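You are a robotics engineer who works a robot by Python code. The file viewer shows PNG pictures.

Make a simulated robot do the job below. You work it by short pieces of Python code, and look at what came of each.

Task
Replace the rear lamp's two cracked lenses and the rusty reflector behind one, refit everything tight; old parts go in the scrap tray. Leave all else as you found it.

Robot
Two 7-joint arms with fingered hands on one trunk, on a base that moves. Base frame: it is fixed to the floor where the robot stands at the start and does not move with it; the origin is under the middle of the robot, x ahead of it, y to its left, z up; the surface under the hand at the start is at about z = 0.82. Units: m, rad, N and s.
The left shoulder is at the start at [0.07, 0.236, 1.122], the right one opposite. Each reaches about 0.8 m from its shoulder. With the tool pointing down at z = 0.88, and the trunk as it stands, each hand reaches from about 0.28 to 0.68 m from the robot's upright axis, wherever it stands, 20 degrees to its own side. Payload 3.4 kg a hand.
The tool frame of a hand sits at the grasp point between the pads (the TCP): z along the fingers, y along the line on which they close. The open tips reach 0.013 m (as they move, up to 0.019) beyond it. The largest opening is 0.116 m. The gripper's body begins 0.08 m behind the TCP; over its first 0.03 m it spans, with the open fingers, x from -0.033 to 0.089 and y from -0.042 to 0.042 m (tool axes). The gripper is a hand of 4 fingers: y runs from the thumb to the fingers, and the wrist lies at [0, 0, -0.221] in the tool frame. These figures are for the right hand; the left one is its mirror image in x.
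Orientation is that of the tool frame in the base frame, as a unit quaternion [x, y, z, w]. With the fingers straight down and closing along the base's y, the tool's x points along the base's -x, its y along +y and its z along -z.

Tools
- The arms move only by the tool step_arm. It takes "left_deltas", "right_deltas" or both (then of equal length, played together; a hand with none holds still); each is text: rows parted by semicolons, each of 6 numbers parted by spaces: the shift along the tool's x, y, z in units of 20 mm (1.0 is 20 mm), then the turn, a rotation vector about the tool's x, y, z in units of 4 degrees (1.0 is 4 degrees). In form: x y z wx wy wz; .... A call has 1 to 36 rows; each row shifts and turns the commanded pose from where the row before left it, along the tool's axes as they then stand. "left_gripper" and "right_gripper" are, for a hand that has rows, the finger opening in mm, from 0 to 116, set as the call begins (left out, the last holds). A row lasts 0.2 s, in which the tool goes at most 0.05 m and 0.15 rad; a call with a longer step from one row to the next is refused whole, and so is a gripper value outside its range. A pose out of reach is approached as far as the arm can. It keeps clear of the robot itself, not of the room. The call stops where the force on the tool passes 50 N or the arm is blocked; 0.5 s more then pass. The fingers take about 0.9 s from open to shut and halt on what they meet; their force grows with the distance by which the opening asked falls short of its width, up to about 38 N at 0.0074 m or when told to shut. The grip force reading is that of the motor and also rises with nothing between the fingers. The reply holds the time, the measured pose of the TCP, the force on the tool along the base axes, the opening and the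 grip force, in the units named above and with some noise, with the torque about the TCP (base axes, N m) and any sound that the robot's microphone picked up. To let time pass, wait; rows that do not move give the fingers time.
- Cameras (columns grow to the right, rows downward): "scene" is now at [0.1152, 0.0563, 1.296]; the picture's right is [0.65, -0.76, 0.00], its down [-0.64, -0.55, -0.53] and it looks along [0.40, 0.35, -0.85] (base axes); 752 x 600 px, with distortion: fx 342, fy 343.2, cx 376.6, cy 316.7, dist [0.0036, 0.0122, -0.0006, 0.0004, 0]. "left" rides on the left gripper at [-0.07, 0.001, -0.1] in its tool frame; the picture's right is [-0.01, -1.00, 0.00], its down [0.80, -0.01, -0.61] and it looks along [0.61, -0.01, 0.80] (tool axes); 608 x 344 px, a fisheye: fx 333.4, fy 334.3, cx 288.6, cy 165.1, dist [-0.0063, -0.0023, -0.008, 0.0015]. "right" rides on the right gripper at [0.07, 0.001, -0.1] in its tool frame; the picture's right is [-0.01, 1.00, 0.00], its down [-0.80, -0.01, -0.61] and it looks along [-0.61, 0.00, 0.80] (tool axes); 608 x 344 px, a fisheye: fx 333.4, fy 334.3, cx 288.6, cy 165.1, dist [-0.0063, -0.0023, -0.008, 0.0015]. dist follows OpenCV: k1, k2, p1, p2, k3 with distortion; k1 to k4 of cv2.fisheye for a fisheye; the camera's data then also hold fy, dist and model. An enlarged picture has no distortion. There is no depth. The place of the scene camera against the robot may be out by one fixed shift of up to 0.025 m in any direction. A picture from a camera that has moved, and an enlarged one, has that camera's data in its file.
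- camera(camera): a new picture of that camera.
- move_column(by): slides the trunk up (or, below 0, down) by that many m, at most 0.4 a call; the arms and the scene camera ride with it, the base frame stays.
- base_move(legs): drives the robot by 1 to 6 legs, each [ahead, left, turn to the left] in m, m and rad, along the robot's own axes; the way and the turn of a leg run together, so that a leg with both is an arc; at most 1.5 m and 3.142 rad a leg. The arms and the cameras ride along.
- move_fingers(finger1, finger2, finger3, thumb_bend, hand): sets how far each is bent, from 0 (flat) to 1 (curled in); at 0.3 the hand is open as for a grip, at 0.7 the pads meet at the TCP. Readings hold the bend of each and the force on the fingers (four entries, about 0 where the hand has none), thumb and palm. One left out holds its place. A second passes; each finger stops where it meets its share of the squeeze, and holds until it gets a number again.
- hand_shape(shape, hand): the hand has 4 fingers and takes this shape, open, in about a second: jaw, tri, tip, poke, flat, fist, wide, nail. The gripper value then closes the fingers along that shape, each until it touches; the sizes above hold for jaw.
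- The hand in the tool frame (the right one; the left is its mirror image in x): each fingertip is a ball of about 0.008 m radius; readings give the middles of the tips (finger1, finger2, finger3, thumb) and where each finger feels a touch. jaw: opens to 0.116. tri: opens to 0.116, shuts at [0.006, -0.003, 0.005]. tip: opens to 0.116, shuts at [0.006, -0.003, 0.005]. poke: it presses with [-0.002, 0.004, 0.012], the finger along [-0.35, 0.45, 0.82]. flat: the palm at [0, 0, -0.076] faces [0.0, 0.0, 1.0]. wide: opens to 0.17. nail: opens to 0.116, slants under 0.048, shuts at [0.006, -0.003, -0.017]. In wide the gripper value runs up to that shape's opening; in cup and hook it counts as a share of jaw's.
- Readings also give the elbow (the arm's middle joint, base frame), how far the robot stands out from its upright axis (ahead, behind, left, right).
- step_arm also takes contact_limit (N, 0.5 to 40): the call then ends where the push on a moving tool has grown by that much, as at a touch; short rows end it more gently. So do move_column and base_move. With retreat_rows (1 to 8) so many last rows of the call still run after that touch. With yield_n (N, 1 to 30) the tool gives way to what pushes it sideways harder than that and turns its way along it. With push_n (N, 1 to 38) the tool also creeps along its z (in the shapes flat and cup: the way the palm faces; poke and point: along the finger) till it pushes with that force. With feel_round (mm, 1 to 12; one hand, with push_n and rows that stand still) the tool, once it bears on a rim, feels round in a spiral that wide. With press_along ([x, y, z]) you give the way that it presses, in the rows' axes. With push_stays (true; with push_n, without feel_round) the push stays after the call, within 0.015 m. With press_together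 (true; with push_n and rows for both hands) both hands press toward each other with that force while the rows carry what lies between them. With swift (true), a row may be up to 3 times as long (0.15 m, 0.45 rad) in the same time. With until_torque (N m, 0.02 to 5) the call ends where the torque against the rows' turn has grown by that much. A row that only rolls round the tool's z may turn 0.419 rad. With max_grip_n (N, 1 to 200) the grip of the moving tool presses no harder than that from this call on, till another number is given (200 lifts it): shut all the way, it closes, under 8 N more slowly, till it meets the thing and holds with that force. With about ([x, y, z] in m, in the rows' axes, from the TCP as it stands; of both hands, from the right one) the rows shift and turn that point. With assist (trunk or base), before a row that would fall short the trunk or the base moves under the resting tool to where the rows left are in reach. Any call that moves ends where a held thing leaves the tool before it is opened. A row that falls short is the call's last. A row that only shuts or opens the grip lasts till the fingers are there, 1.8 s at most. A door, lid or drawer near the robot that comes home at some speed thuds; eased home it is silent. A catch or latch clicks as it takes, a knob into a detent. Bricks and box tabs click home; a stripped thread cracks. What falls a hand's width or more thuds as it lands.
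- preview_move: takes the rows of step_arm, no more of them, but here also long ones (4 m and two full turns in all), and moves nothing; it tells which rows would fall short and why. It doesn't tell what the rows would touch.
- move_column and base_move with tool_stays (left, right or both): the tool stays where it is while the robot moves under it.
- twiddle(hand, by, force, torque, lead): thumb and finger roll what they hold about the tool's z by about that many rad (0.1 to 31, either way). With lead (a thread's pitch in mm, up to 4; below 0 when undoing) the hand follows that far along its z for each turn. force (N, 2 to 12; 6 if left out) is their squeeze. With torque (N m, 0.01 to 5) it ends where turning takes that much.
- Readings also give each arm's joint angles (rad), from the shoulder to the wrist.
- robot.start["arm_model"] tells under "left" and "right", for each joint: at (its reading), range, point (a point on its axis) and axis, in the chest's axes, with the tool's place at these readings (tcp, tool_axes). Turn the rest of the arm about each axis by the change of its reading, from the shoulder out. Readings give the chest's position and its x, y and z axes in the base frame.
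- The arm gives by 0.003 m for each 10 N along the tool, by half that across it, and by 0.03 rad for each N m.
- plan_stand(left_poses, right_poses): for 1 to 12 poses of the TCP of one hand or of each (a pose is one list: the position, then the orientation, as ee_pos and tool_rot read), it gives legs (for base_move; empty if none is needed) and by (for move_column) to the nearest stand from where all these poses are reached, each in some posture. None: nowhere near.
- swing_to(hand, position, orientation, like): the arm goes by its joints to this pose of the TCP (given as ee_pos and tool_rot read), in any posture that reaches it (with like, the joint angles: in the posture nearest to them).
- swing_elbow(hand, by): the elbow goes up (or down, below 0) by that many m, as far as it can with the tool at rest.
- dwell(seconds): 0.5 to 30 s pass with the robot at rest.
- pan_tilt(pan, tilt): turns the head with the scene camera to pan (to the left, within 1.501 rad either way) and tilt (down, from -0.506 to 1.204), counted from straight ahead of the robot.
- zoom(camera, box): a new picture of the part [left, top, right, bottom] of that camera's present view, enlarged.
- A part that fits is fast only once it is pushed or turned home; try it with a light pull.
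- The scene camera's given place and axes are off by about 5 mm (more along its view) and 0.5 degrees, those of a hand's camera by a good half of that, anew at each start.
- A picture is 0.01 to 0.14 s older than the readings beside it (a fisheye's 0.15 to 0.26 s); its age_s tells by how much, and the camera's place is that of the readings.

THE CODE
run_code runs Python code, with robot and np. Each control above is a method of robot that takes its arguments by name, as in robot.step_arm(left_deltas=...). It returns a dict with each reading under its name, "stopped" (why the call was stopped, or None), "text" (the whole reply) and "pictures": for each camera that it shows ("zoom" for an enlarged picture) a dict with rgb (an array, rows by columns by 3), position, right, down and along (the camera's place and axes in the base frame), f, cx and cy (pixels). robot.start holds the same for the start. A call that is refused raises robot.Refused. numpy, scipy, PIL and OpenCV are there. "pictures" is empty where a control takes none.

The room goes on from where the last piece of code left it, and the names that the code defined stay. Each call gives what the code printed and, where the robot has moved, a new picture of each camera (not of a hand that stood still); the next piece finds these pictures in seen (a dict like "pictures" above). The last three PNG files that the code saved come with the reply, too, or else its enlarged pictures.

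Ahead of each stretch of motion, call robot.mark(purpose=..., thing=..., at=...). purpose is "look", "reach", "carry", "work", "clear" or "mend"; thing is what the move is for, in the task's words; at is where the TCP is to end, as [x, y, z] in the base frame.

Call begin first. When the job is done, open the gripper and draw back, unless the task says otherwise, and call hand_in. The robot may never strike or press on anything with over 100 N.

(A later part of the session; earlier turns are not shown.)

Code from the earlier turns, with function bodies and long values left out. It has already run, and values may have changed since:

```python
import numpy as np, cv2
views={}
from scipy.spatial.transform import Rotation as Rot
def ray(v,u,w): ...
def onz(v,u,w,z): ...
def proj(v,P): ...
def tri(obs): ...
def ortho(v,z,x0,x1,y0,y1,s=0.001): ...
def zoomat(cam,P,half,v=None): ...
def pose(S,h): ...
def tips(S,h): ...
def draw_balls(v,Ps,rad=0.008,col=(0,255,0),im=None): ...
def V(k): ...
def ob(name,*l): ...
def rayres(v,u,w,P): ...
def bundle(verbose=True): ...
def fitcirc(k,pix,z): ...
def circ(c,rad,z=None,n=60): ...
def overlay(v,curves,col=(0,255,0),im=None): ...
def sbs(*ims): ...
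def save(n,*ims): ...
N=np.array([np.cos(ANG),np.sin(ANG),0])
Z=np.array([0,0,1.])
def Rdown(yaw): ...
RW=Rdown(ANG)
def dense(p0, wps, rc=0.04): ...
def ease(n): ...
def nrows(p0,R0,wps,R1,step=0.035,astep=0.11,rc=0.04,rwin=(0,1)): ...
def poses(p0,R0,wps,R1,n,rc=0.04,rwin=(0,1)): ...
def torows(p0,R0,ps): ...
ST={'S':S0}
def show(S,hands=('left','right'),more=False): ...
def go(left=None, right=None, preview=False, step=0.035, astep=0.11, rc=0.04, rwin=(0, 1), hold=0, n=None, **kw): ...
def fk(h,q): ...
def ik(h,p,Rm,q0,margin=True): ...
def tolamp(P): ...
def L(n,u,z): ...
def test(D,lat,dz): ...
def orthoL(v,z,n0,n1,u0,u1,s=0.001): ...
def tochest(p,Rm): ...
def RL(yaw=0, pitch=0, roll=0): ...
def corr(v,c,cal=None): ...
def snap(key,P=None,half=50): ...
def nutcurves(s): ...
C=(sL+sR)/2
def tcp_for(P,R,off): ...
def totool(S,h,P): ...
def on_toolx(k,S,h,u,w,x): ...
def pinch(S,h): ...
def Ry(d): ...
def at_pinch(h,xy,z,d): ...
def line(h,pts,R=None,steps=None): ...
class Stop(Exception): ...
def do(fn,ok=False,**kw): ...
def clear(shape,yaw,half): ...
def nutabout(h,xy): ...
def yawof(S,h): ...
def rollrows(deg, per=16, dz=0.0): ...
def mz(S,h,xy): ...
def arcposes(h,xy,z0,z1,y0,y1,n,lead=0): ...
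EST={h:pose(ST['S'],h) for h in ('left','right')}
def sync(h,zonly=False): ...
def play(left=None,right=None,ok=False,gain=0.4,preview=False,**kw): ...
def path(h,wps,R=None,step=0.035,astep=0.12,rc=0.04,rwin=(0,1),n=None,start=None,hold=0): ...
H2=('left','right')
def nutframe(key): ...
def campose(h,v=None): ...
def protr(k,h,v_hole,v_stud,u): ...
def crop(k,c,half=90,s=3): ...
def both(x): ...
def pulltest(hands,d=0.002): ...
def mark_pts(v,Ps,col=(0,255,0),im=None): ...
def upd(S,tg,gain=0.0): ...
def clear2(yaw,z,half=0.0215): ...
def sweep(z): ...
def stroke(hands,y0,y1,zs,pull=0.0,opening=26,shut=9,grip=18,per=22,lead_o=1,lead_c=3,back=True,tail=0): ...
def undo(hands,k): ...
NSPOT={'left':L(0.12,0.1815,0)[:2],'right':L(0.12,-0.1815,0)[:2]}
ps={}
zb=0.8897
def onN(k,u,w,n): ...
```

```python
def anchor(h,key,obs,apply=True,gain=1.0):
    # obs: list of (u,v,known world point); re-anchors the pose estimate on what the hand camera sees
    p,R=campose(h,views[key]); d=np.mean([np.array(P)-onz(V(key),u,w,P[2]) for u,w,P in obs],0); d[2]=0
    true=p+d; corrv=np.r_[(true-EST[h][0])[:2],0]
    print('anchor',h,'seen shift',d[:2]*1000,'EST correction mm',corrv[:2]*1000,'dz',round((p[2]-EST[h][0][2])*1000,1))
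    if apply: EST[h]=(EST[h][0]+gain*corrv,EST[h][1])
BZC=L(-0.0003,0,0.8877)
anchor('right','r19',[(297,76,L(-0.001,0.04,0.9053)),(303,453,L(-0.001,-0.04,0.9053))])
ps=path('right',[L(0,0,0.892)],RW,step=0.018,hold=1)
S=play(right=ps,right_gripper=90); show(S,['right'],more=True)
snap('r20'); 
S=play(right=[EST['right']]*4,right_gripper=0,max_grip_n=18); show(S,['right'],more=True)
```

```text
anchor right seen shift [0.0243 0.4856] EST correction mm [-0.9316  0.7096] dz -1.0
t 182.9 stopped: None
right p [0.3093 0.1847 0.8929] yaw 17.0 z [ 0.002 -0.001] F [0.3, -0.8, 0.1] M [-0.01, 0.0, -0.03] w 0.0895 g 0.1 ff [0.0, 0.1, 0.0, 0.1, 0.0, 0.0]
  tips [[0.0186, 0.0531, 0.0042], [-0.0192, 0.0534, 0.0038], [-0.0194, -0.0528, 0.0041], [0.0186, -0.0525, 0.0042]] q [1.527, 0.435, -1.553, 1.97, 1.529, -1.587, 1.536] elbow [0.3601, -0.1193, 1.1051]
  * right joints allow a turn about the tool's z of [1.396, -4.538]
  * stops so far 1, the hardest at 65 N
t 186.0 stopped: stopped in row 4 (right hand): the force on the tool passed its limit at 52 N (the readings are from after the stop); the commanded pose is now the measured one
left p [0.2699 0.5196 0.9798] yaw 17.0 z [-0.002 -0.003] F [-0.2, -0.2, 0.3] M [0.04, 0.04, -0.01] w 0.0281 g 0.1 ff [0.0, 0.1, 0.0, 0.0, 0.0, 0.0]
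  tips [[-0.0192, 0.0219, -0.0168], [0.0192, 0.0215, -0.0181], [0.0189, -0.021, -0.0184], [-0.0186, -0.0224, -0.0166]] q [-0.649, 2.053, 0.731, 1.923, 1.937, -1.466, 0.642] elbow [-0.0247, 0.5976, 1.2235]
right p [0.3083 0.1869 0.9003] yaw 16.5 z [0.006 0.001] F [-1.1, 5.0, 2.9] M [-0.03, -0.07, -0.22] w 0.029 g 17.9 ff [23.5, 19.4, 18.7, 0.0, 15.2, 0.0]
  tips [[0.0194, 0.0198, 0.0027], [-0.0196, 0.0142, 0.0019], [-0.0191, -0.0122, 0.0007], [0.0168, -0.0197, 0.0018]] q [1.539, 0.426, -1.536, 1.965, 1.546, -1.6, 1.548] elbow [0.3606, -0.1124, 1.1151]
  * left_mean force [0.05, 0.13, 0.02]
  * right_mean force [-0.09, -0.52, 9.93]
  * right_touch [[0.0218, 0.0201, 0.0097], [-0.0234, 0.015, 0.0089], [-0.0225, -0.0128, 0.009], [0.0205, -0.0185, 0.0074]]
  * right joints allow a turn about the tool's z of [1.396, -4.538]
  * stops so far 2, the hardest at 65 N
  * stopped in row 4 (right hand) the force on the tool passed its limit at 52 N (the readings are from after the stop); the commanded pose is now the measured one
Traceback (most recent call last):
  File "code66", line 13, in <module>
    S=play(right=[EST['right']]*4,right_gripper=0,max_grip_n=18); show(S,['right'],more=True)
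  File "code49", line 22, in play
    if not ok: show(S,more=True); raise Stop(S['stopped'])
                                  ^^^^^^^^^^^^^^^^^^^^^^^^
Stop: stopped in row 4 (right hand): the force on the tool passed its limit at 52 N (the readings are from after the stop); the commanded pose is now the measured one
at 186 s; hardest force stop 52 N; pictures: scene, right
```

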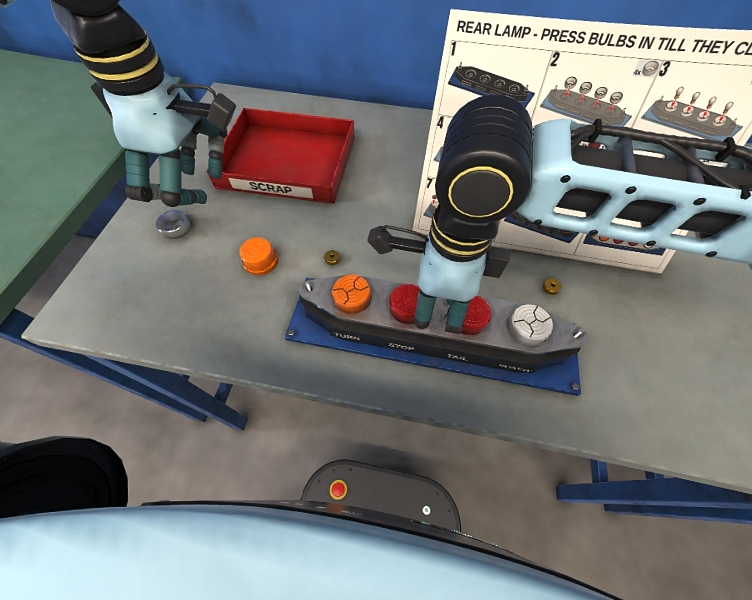

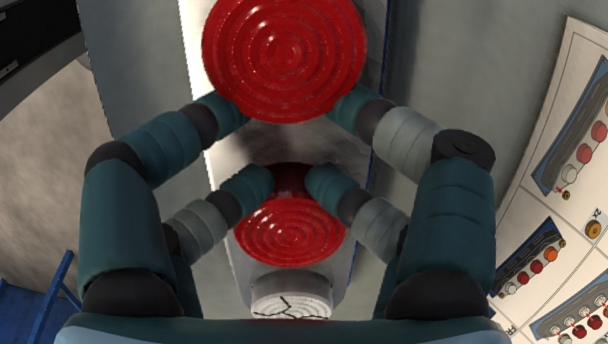

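```python
robot.mark(purpose='mend',thing='reopen the fingers that slid onto the bezel',at=L(0,0,0.903).round(4).tolist())
S=play(right=[(L(0,0,0.903),RW)]*5,right_gripper=90); show(S,['right'],more=True)
snap('r21'); snap('s14_mid',L(0,0,0.885),62)
save('a.png',cv2.resize(views['r20']['rgb'],None,fx=2.5,fy=2.5,interpolation=cv2.INTER_CUBIC))
save('b.png',views['s14_mid']['rgb'])
```

```text
t 187.2 stopped: None
right p [0.309  0.1872 0.9071] yaw 17.2 z [-0.006  0.002] F [-0.9, 0.0, -1.2] M [0.0, 0.01, 0.0] w 0.0881 g 0.2 ff [0.0, 0.1, 0.1, 0.0, 0.0, 0.0]
  tips [[0.0189, 0.0529, 0.0038], [-0.0191, 0.0523, 0.005], [-0.0202, -0.0531, 0.0042], [0.019, -0.0531, 0.0046]] q [1.541, 0.428, -1.525, 1.958, 1.562, -1.607, 1.525] elbow [0.359, -0.1148, 1.1128]
  * left_mean force [-0.01, -0.09, -0.09]
  * right_mean force [-0.19, 0.04, 0.31]
  * right joints allow a turn about the tool's z of [1.396, -4.538]
  * stops so far 2, the hardest at 65 N
at 187 s; pictures: scene, right, a.png, b.png
```

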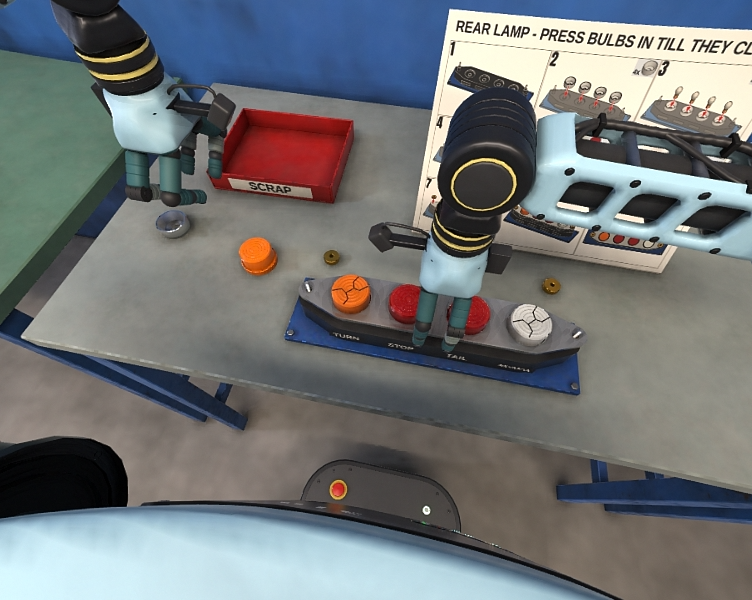

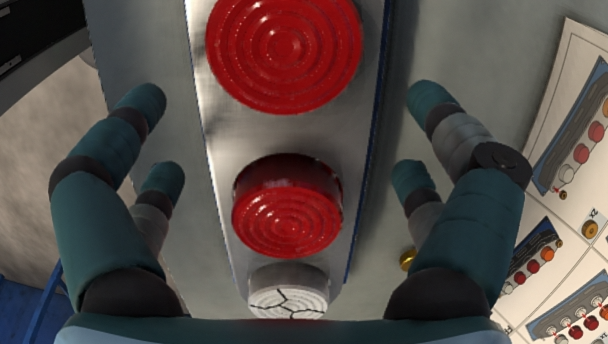

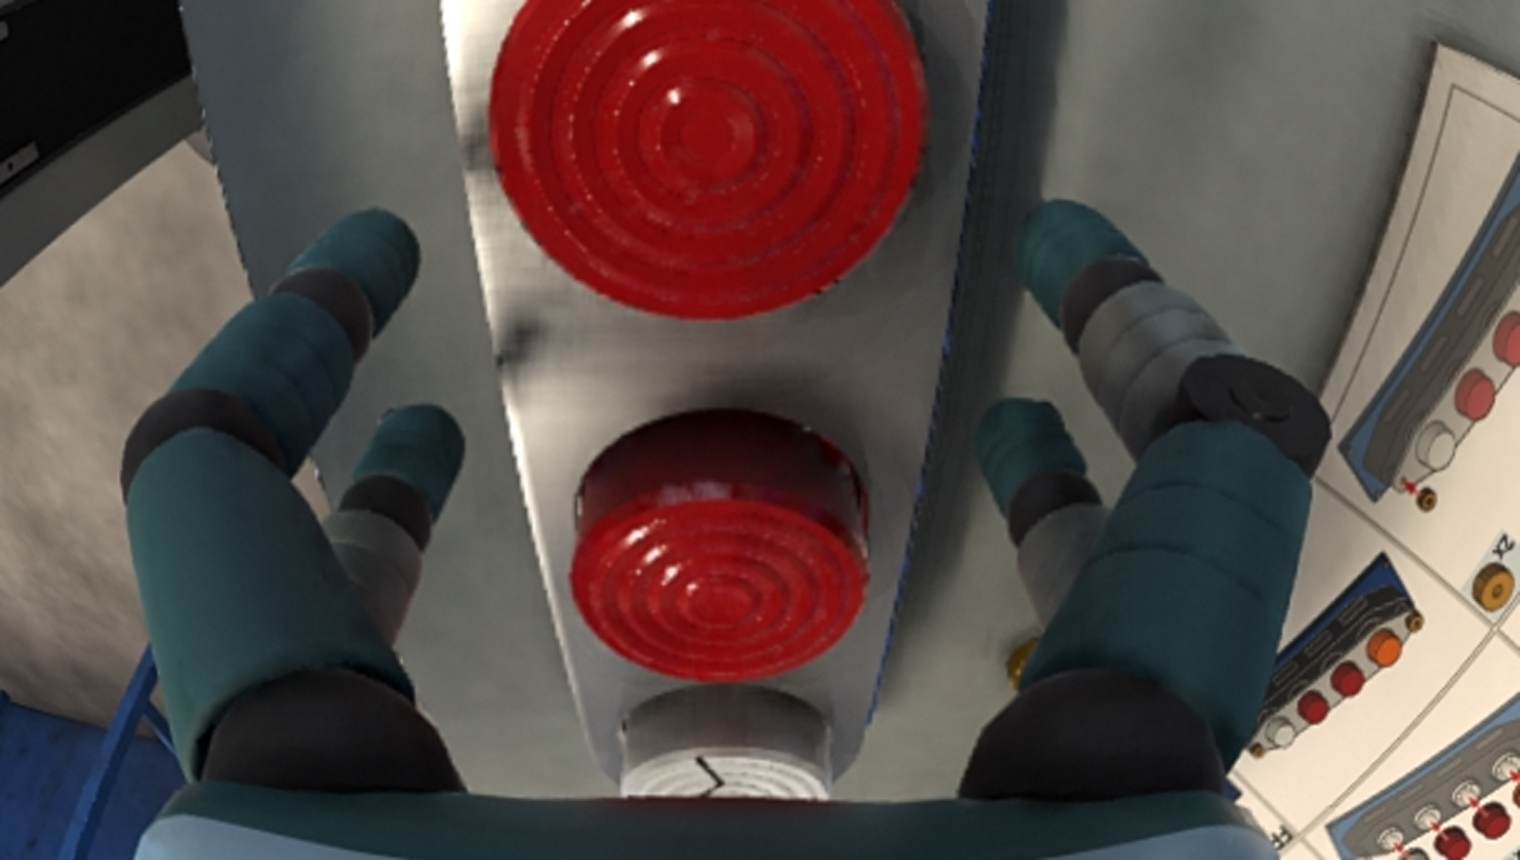

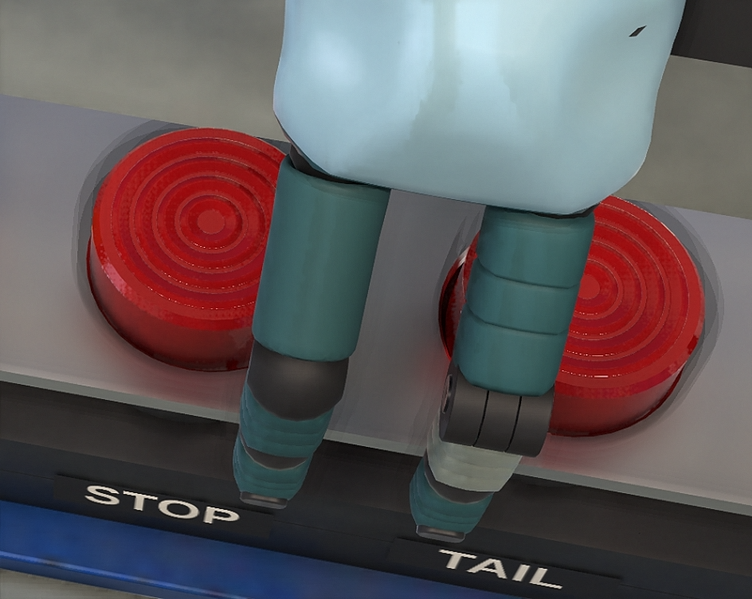

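```python
print('red1 before',tolamp(tri([(V('r19'),297,76),(V('r20'),708/2.5,132/2.5)])[0]),'red2 before',tolamp(tri([(V('r19'),303,453),(V('r20'),718/2.5,604/2.5)])[0]))
for z in (0.885,0.8875,0.89,0.8925):
    a=[tolamp(onz(V('r19'),u,w,z))[0] for u,w in [(147,300),(465,300)]]; b=[tolamp(onz(V('r20'),u/2.5,w/2.5,z))[0] for u,w in [(490,320),(948,320)]]
    print(z,np.diff(a),np.diff(b))
print('now scene',tolamp(onz(V('s14_mid'),210,221,0.9053)),tolamp(onz(V('s14_mid'),588,290,0.9053)),'earlier',tolamp(onz(V('s12_mid'),227,243,0.9053)),tolamp(onz(V('s12_mid'),552,299,0.9053)))
v=snap('r21_a',L(0,0.03,0.9),95); v2=snap('r21_b',L(0,-0.04,0.9),70)
save('a.png',overlay(v,[circ(L(-0.001,0.04,0.9053),0.003),circ(L(-0.001,0.04,0.9043),0.0255)]),overlay(v2,[circ(L(-0.001,-0.04,0.9053),0.003),circ(L(-0.001,-0.04,0.9043),0.0255)]))
```

```text
red1 before [-0.0013  0.0391  0.9009] red2 before [-0.0011 -0.0433  0.9021]
0.885 [0.0735] [0.0724]
0.8875 [0.0724] [0.0708]
0.89 [0.0713] [0.0692]
0.8925 [0.0702] [0.0675]
now scene [0.0013 0.0412 0.9053] [ 0.0003 -0.0416  0.9053] earlier [0.0002 0.0403 0.9053] [ 0.0001 -0.0398  0.9053]
at 187 s; pictures: a.png
```

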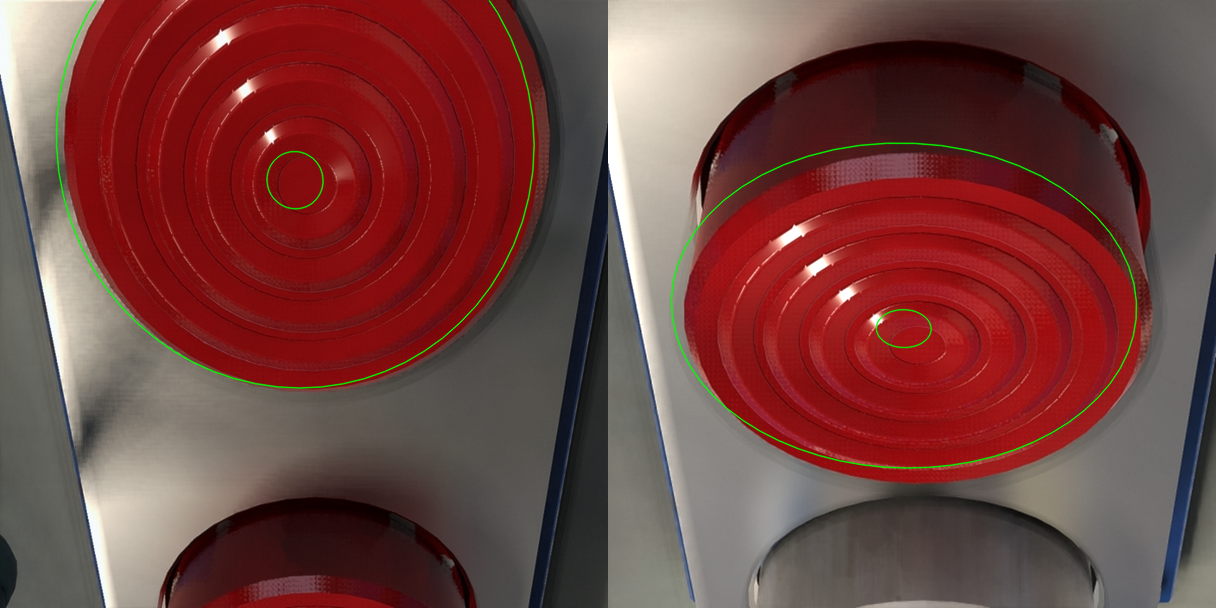

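```python
anchor('right','r21_a',[(301,181,L(-0.0003,0.0405,0.9053))],apply=False)
p,R=campose('right'); print(p,EST['right'][0])
e=[tolamp(onz(V('r21'),u,w,0.8897))[0] for u,w in [(200,120),(376,120)]]; print(e)
EST['right']=((p+pose(ST['S'],'right')[0])/2,EST['right'][1])
robot.mark(purpose='reach',thing='bezel of the rear lamp',at=L(0,0,0.886).round(4).tolist())
S=play(right=[(L(0,0,z),RW) for z in (0.900,0.894,0.890,0.8875,0.8855)],right_gripper=84,contact_limit=4,ok=True); show(S,['right'],more=True)
if not S['stopped']:
    S=play(right=[EST['right']]*4,right_gripper=65,max_grip_n=16); show(S,['right'],more=True)
```

```text
anchor right seen shift [-0.1609  0.5664] EST correction mm [0.6229 0.8309] dz 1.4
[0.3097 0.1862 0.906 ] [0.3089 0.186  0.9046]
[np.float64(-0.03580031198895023), np.float64(0.037689779517802745)]
t 188.9 stopped: None
right p [0.3084 0.185  0.8827] yaw 17.2 z [-0.006  0.002] F [-0.8, -0.7, 0.8] M [0.03, 0.01, 0.0] w 0.0848 g 0.2 ff [0.0, 0.0, 0.1, 0.1, 0.0, 0.1]
  tips [[0.0187, 0.0496, 0.0046], [-0.0193, 0.0502, 0.0047], [-0.0188, -0.0491, 0.0048], [0.0182, -0.0499, 0.0054]] q [1.503, 0.433, -1.56, 1.962, 1.513, -1.574, 1.525] elbow [0.3574, -0.1145, 1.1048]
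  * right joints allow a turn about the tool's z of [1.396, -4.538]
  * stops so far 2, the hardest at 65 N
t 191.8 stopped: None
right p [0.31   0.184  0.8833] yaw 17.2 z [-0.006  0.002] F [-1.3, 0.4, -0.3] M [0.04, 0.02, -0.02] w 0.0624 g 1.3 ff [0.6, 0.6, 0.6, 0.0, 0.8, 0.0]
  tips [[0.0184, 0.04, 0.0053], [-0.0192, 0.0403, 0.0044], [-0.0194, -0.0391, 0.005], [0.0187, -0.0396, 0.0051]] q [1.504, 0.436, -1.559, 1.963, 1.513, -1.576, 1.524] elbow [0.3573, -0.1177, 1.1044]
  * left_mean force [0.01, 0.05, -0.18]
  * right_mean force [-0.01, 0.06, -0.02]
  * right_touch [[0.0191, 0.0359, -0.0002], [-0.0184, 0.0361, 0.0003], [-0.019, -0.0361, 0.0013], [0.018, -0.0371, 0.0011]]
  * right joints allow a turn about the tool's z of [1.396, -4.538]
  * stops so far 2, the hardest at 65 N
at 192 s; pictures: scene, right
```

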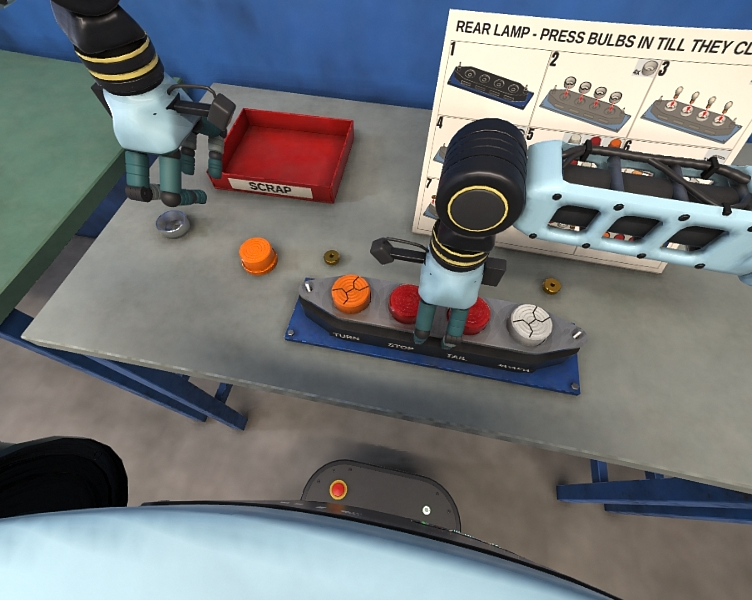

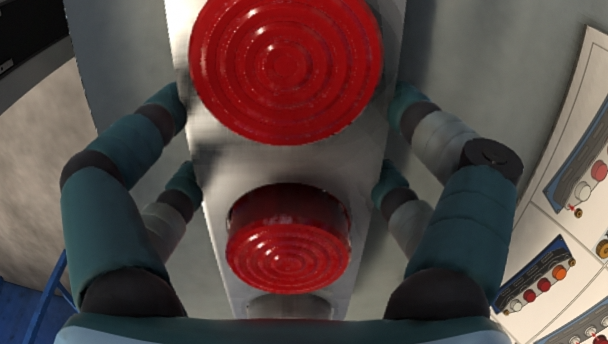

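```python
S=play(right=[EST['right']]*3,right_gripper=55,max_grip_n=16); show(S,['right'],more=True)
```

```text
t 193.3 stopped: None
right p [0.3101 0.1839 0.883 ] yaw 17.2 z [-0.006  0.002] F [-0.6, 0.4, 0.1] M [-0.01, -0.02, 0.06] w 0.0561 g 9.8 ff [9.3, 9.2, 8.5, 0.0, 9.8, 0.1]
  tips [[0.0188, 0.0364, 0.0059], [-0.0191, 0.0374, 0.0045], [-0.0189, -0.0367, 0.0036], [0.019, -0.0356, 0.0041]] q [1.504, 0.436, -1.559, 1.963, 1.513, -1.576, 1.524] elbow [0.3573, -0.1177, 1.1044]
  * left_mean force [-0.02, -0.19, -0.02]
  * right_mean force [-0.18, 0.19, -0.03]
  * right_touch [[0.0191, 0.0374, -0.001], [-0.0188, 0.0355, -0.0012], [-0.0184, -0.0363, -0.0008], [0.0193, -0.0348, -0.0012]]
  * right joints allow a turn about the tool's z of [1.396, -4.538]
  * stops so far 2, the hardest at 65 N
at 193 s; pictures: scene, right
```

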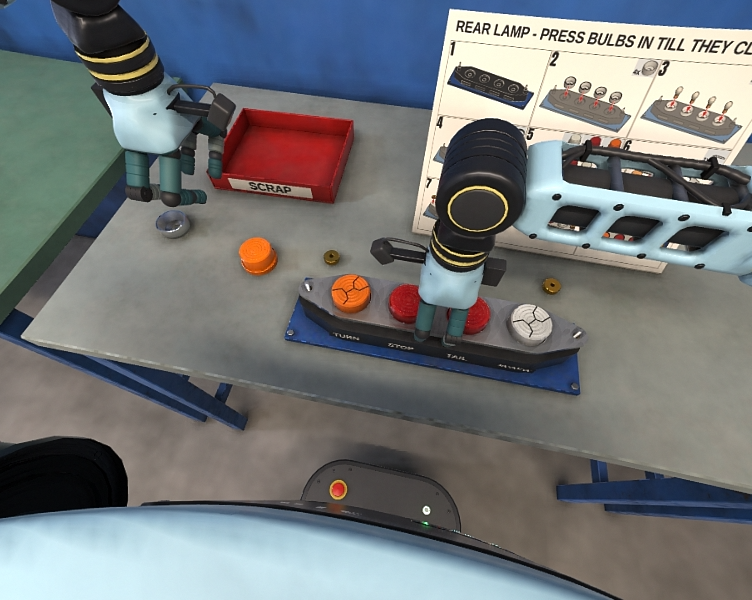

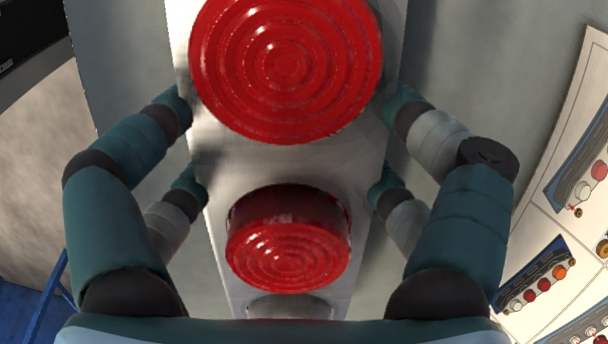

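```python
snap('r22_held'); BZ_GRIP=EST['right']
robot.mark(purpose='carry',thing='lift the bezel off the rear lamp',at=L(0,0,0.935).round(4).tolist())
p,R=EST['right']
S=play(right=[(p+Z*d,R) for d in (0.002,0.005,0.009,0.014,0.019,0.024,0.030,0.038,0.048)],contact_limit=12); show(S,['right'],more=True)
snap('s15_l',L(0,0.13,0.885),62); snap('s15_r',L(0,-0.13,0.885),62); save('a.png',views['s15_l']['rgb'],views['s15_r']['rgb'])
```

```text
t 195.9 stopped: None
right p [0.3088 0.1834 0.9322] yaw 17.2 z [-0.006  0.002] F [-0.3, 0.3, -1.9] M [-0.01, 0.02, 0.01] w 0.0563 g 8.0 ff [7.4, 7.6, 7.3, 0.0, 7.7, 0.1]
  tips [[0.0193, 0.0375, 0.0049], [-0.0191, 0.0374, 0.0045], [-0.0186, -0.0358, 0.0049], [0.019, -0.0356, 0.0041]] q [1.571, 0.435, -1.471, 1.965, 1.613, -1.658, 1.529] elbow [0.3583, -0.1159, 1.124]
  * right_touch [[0.0193, 0.036, -0.0022], [-0.0188, 0.0357, -0.0021], [-0.0187, -0.0364, -0.001], [0.0191, -0.0366, -0.0011]]
  * right joints allow a turn about the tool's z of [1.396, -4.538]
  * stops so far 2, the hardest at 65 N
at 196 s; pictures: scene, right, a.png
```

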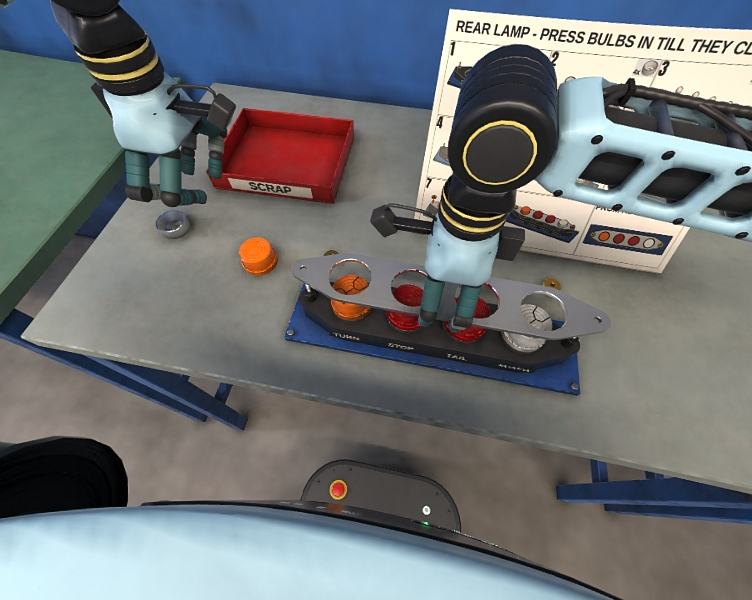

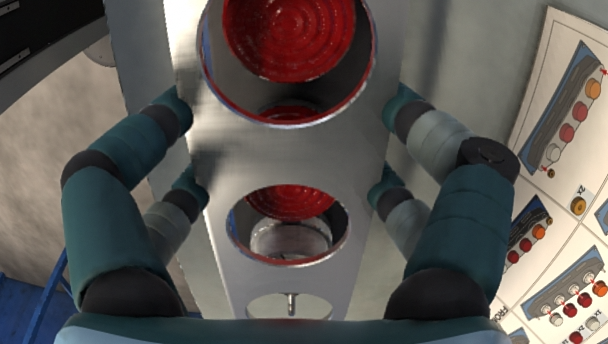

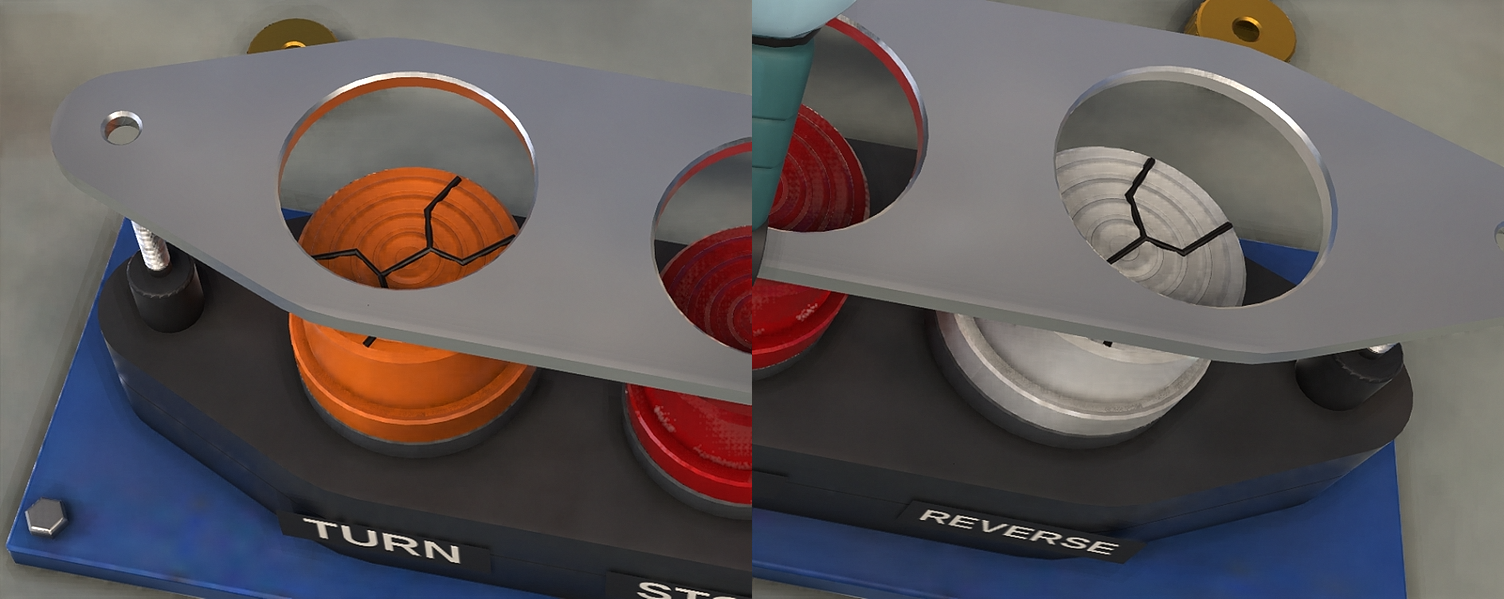

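```python
nl=onz(V('s13_nl'),376,285,0.8315); nr=onz(V('s13_nr'),395,300,0.8315)
print(tolamp(nl),tolamp(nr),tolamp(np.r_[NSPOT['left'],0]),tolamp(np.r_[NSPOT['right'],0]))
nl=(nl+np.r_[NSPOT['left'],0.8315])/2; nr=(nr+np.r_[NSPOT['right'],0.8315])/2
d=tolamp(nl)-tolamp(nr); byaw=-np.degrees(np.arctan2(d[0],d[1])); BP=(nl+nr)/2; print(byaw,tolamp(BP))
Rb=Rot.from_rotvec([0,0,np.radians(byaw)])*EST['right'][1]
ps=path('right',[[BP[0],BP[1],0.936],[BP[0],BP[1],0.845]],Rb,step=0.028,rc=0.022)
robot.mark(purpose='carry',thing='bezel to the bench',at=[float(BP[0]),float(BP[1]),0.834])
if play(right=ps,preview=True):
    S=play(right=ps); show(S,['right'])
    S=play(right=[(np.array([BP[0],BP[1],z]),Rb) for z in (0.841,0.838,0.836,0.8345,0.833,0.8315,0.830,0.829)],contact_limit=3,ok=True); show(S,['right'],more=True)
    snap('s16_l',nl,40); snap('s16_r',nr,40); save('a.png',views['s16_l']['rgb'],views['s16_r']['rgb'])
```

```text
[0.1068 0.1846 0.8315] [ 0.1208 -0.1828  0.8315] [0.104 0.183 0.   ] [ 0.12   -0.1815  0.    ]
2.3425930224167693 [0.1129 0.0008 0.8315]
10 every row is in reach
t 198.4 stopped: None
right p [0.4164 0.2189 0.847 ] yaw 19.1 z [-0.002  0.004] F [-0.7, 0.0, -1.5] M [0.01, -0.01, -0.01] w 0.0567 g 6.8 ff [6.5, 7.0, 6.2, 0.0, 7.3, 0.0]
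  * right_touch [[0.0189, 0.0367, -0.0018], [-0.0185, 0.0365, -0.0019], [-0.0185, -0.0358, -0.0016], [0.0191, -0.0347, -0.0016]]
  * right joints allow a turn about the tool's z of [1.92, -4.014]
  * stops so far 2, the hardest at 65 N
t 200.6 stopped: stopped in row 8 (right hand): the force on the tool changed by as much as was asked; the commanded pose now lies on the row's line, as far along as the tool got
right p [0.4165 0.2192 0.8324] yaw 19.5 z [-0.003  0.002] F [0.2, 0.4, -1.0] M [0.0, -0.02, -0.02] w 0.0565 g 6.3 ff [5.9, 6.7, 6.3, 0.0, 6.0, 0.0]
  tips [[0.0193, 0.0375, 0.0049], [-0.0189, 0.0372, 0.0036], [-0.019, -0.0365, 0.0039], [0.019, -0.0356, 0.0041]] q [1.436, 0.295, -1.604, 1.452, 1.452, -1.48, 1.119] elbow [0.3566, -0.0801, 1.0854]
  * right_touch [[0.0188, 0.0371, -0.0021], [-0.0198, 0.0369, -0.0013], [-0.0195, -0.0361, -0.0008], [0.0189, -0.0356, -0.0018]]
  * right joints allow a turn about the tool's z of [1.92, -4.014]
  * stops so far 2, the hardest at 65 N
  * stopped in row 8 (right hand) the force on the tool changed by as much as was asked; the commanded pose now lies on the row's line, as far along as the tool got
at 201 s; pictures: scene, right, a.png
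```

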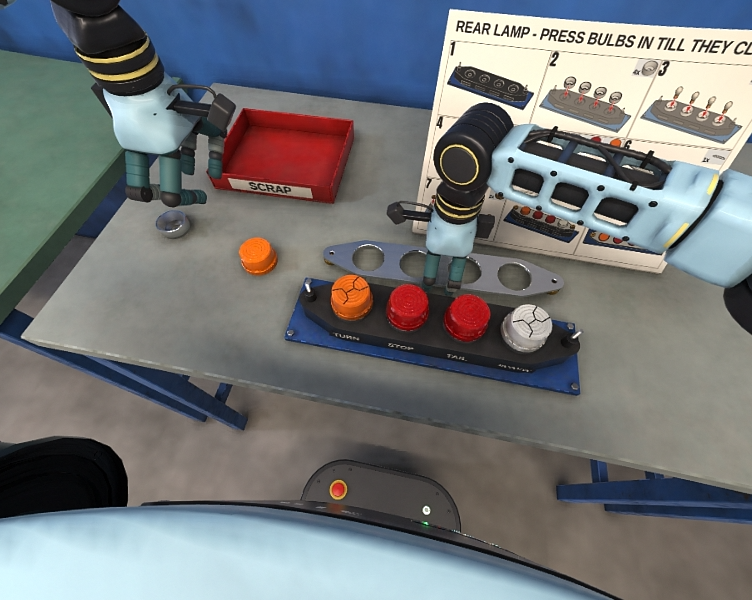

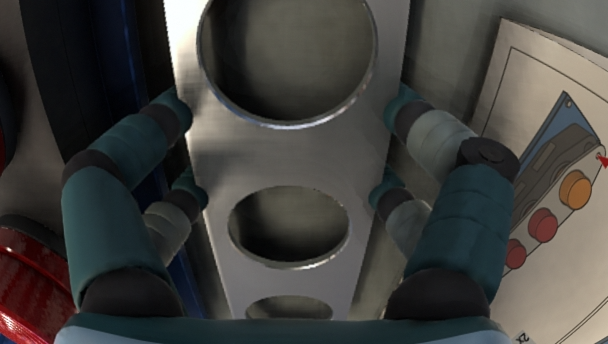

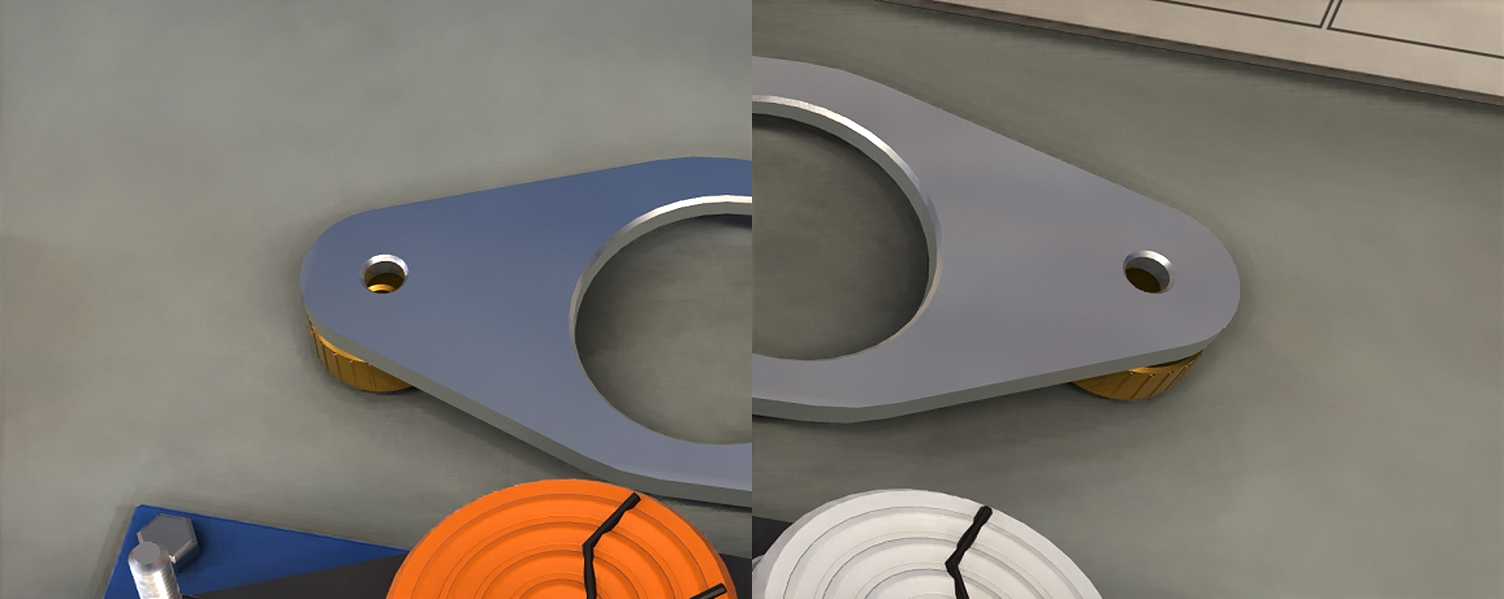

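```python
BZ_DOWN=EST['right']; p,R=EST['right']
ps=[(p+Z*0.0005,R)]*3+[(p+Z*0.006,R),(p+Z*0.018,R)]
ps+=path('right',[p+Z*0.125,L(0.03,-0.24,0.97)],RW,start=ps[-1],step=0.04)
robot.mark(purpose='clear',thing='bezel',at=L(0.03,-0.24,0.97).round(4).tolist())
if play(right=ps,preview=True):
    S=play(right=ps,right_gripper=80); show(S,more=True)
S=ST['S']; CH=np.array([-0.0512,0.099,1.1222]); CA=Rot.from_rotvec([0,0,0.296]).as_matrix()
q0=np.array(S['left_joint angles'])
for P in [(0,0.12,0.98),(0,0.12,1.01),(0.0,0.2,1.0)]:
  for seed in ([1.6,1.1,-1.5,2.2,1.6,-1.6,1.0],[1.9,1.2,-1.8,2.2,1.6,-1.4,1.0]):
    q1,e,m,el=ik('left',*tochest(L(*P),RW.as_matrix()),seed)
    tr=[]
    for t in np.linspace(0,1,11):
        pp,RR,pts,_=fk('left',q0+(q1-q0)*t); w=CH+CA@pp; tr.append(np.r_[tolamp(w),np.degrees(np.arccos(-RR[2,2]))])
    tr=np.array(tr); print(P,q1.round(2),round(e,4)); print(tr.T.round(2))
```

```text
17 every row is in reach
t 205.3 stopped: None
left p [0.2699 0.519  0.9798] yaw 17.0 z [-0.004 -0.002] F [0.1, 0.0, 0.4] M [0.02, 0.0, -0.01] w 0.0281 g 0.1 ff [0.1, 0.1, 0.0, 0.0, 0.0, 0.1]
  tips [[-0.0192, 0.0219, -0.0168], [0.0192, 0.0215, -0.0181], [0.0189, -0.021, -0.0184], [-0.0186, -0.0224, -0.0166]] q [-0.644, 2.054, 0.737, 1.918, 1.944, -1.473, 0.641] elbow [-0.0244, 0.5967, 1.2215]
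right p [ 0.4075 -0.0362  0.9719] yaw 17.0 z [0.001 0.004] F [0.6, 0.5, 0.2] M [0.04, -0.02, 0.03] w 0.0789 g 0.1 ff [0.1, 0.0, 0.0, 0.0, 0.0, 0.0]
  tips [[0.0187, 0.0476, 0.0053], [-0.0183, 0.0481, 0.0041], [-0.0196, -0.0487, 0.005], [0.0196, -0.0472, 0.0038]] q [1.62, 1.197, -1.379, 2.096, 1.709, -1.763, 0.915] elbow [0.2726, -0.3047, 1.1286]
  * right joints allow a turn about the tool's z of [2.094, -3.84]
  * stops so far 2, the hardest at 65 N
code73:15: RuntimeWarning: invalid value encountered in arccos
  pp,RR,pts,_=fk('left',q0+(q1-q0)*t); w=CH+CA@pp; tr.append(np.r_[tolamp(w),np.degrees(np.arccos(-RR[2,2]))])
(0, 0.12, 0.98) [ 1.94  0.7  -1.68  2.09  1.88 -1.54  1.37] 0.0
[[ 0.06  0.05  0.03  0.03  0.03  0.04  0.04  0.03  0.02  0.    0.  ]
 [ 0.33  0.37  0.39  0.38  0.34  0.29  0.24  0.18  0.14  0.12  0.12]
 [ 0.98  0.99  0.98  0.97  0.96  0.96  0.97  0.98  0.98  0.98  0.98]
 [  nan  3.77  9.54 16.51 23.32 28.54 30.84 29.25 23.36 13.37   nan]]
(0, 0.12, 0.98) [ 1.94  0.7  -1.68  2.09  1.88 -1.54  1.37] 0.0
[[ 0.06  0.05  0.03  0.03  0.03  0.04  0.04  0.03  0.02  0.    0.  ]
 [ 0.33  0.37  0.39  0.38  0.34  0.29  0.24  0.18  0.14  0.12  0.12]
 [ 0.98  0.99  0.98  0.97  0.96  0.96  0.97  0.98  0.98  0.98  0.98]
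 [  nan  3.77  9.55 16.51 23.32 28.54 30.84 29.25 23.36 13.38   nan]]
(0, 0.12, 1.01) [ 2.02  0.69 -1.68  2.05  1.96 -1.58  1.34] 0.0
[[ 0.06  0.05  0.04  0.03  0.03  0.04  0.04  0.03  0.02  0.    0.  ]
 [ 0.33  0.37  0.39  0.38  0.34  0.29  0.23  0.18  0.14  0.12  0.12]
 [ 0.98  0.99  0.99  0.98  0.97  0.98  0.99  1.    1.01  1.01  1.01]
 [  nan  4.22 10.52 17.97 25.15 30.54 32.75 30.82 24.41 13.86   nan]]
(0, 0.12, 1.01) [ 2.02  0.69 -1.68  2.05  1.96 -1.58  1.34] 0.0
[[ 0.06  0.05  0.04  0.03  0.03  0.04  0.04  0.03  0.02  0.    0.  ]
 [ 0.33  0.37  0.39  0.38  0.34  0.29  0.23  0.18  0.14  0.12  0.12]
 [ 0.98  0.99  0.99  0.98  0.97  0.98  0.99  1.    1.01  1.01  1.01]
 [  nan  4.22 10.52 17.97 25.15 30.54 32.76 30.83 24.41 13.86   nan]]
(0.0, 0.2, 1.0) [ 2.01  0.98 -1.7   2.16  1.91 -1.63  1.18] 0.0
[[ 0.06  0.05  0.03  0.02  0.02  0.02  0.02  0.02  0.01  0.    0.  ]
 [ 0.33  0.37  0.39  0.39  0.37  0.33  0.29  0.25  0.22  0.2   0.2 ]
 [ 0.98  0.99  0.99  0.98  0.97  0.97  0.97  0.98  0.99  0.99  1.  ]
 [  nan  2.18  6.08 11.29 16.69 21.02 23.17 22.31 18.02 10.4    nan]]
(0.0, 0.2, 1.0) [ 2.01  0.98 -1.7   2.16  1.91 -1.63  1.18] 0.0
[[ 0.06  0.05  0.03  0.02  0.02  0.02  0.02  0.02  0.01  0.    0.  ]
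 [ 0.33  0.37  0.39  0.39  0.37  0.33  0.29  0.25  0.22  0.2   0.2 ]
 [ 0.98  0.99  0.99  0.98  0.97  0.97  0.97  0.98  0.99  0.99  1.  ]
 [  nan  2.19  6.08 11.3  16.69 21.03 23.18 22.31 18.02 10.4    nan]]
at 205 s; pictures: scene, right
```

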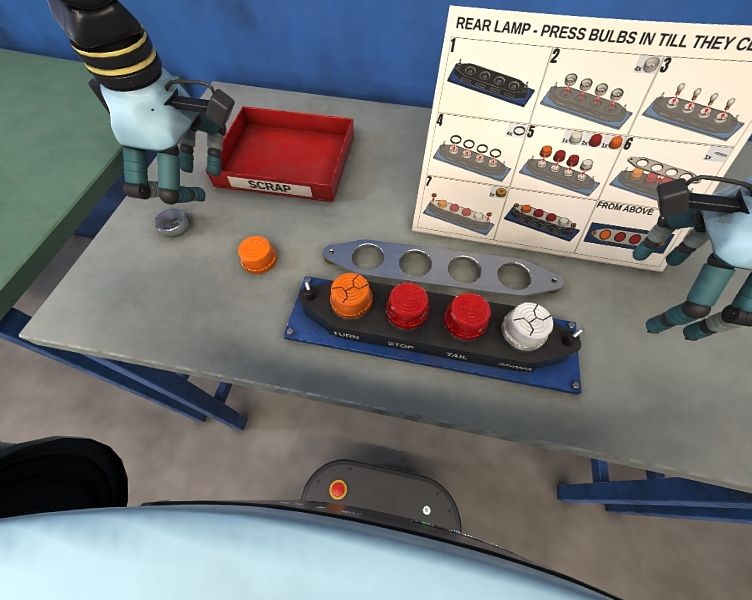

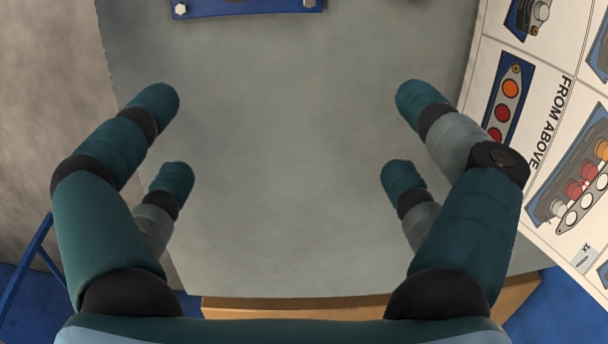

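```python
snap('s17_l',L(0,0.11,0.885),62); snap('s17_m',L(0,0.0,0.885),62); snap('s17_r',L(0,-0.11,0.885),62)
snap('s17_bl',np.r_[nl[:2],0.8355],30); snap('s17_br',np.r_[nr[:2],0.8355],30)
P=L(0,0.12,0.975)
robot.mark(purpose='reach',thing='cracked amber lens',at=P.round(4).tolist())
S=do('swing_to',hand='left',position=P.tolist(),orientation=RW.as_quat().tolist(),like=[1.9,0.72,-1.66,2.1,1.85,-1.55,1.36])
EST['left']=(P,RW)
S=do('hand_shape',shape='jaw',hand='left'); show(S,['left'],more=True)
snap('l20_a',L(0,0.12,0.9),70)
save('a.png',views['s17_l']['rgb'],views['s17_r']['rgb']); save('b.png',views['l20_a']['rgb'],views['s17_m']['rgb'])
```

```text
t 209.9 stopped: None
left p [0.2749 0.2989 0.9746] yaw 16.7 z [-0.001 -0.004] F [-0.8, -0.5, 0.4] M [-0.02, 0.01, 0.0] w 0.1137 g 0.0 ff [0.0, 0.0, 0.0, 0.0, 0.0, 0.0]
  tips [[-0.0189, 0.0639, 0.0049], [0.0194, 0.0643, 0.0058], [0.0186, -0.0657, 0.0048], [-0.0185, -0.0646, 0.0042]] q [1.859, 0.709, -1.618, 2.098, 1.833, -1.58, 1.381] elbow [0.1079, 0.5571, 1.183]
  * stops so far 2, the hardest at 65 N
at 210 s; pictures: scene, left, a.png, b.png
```

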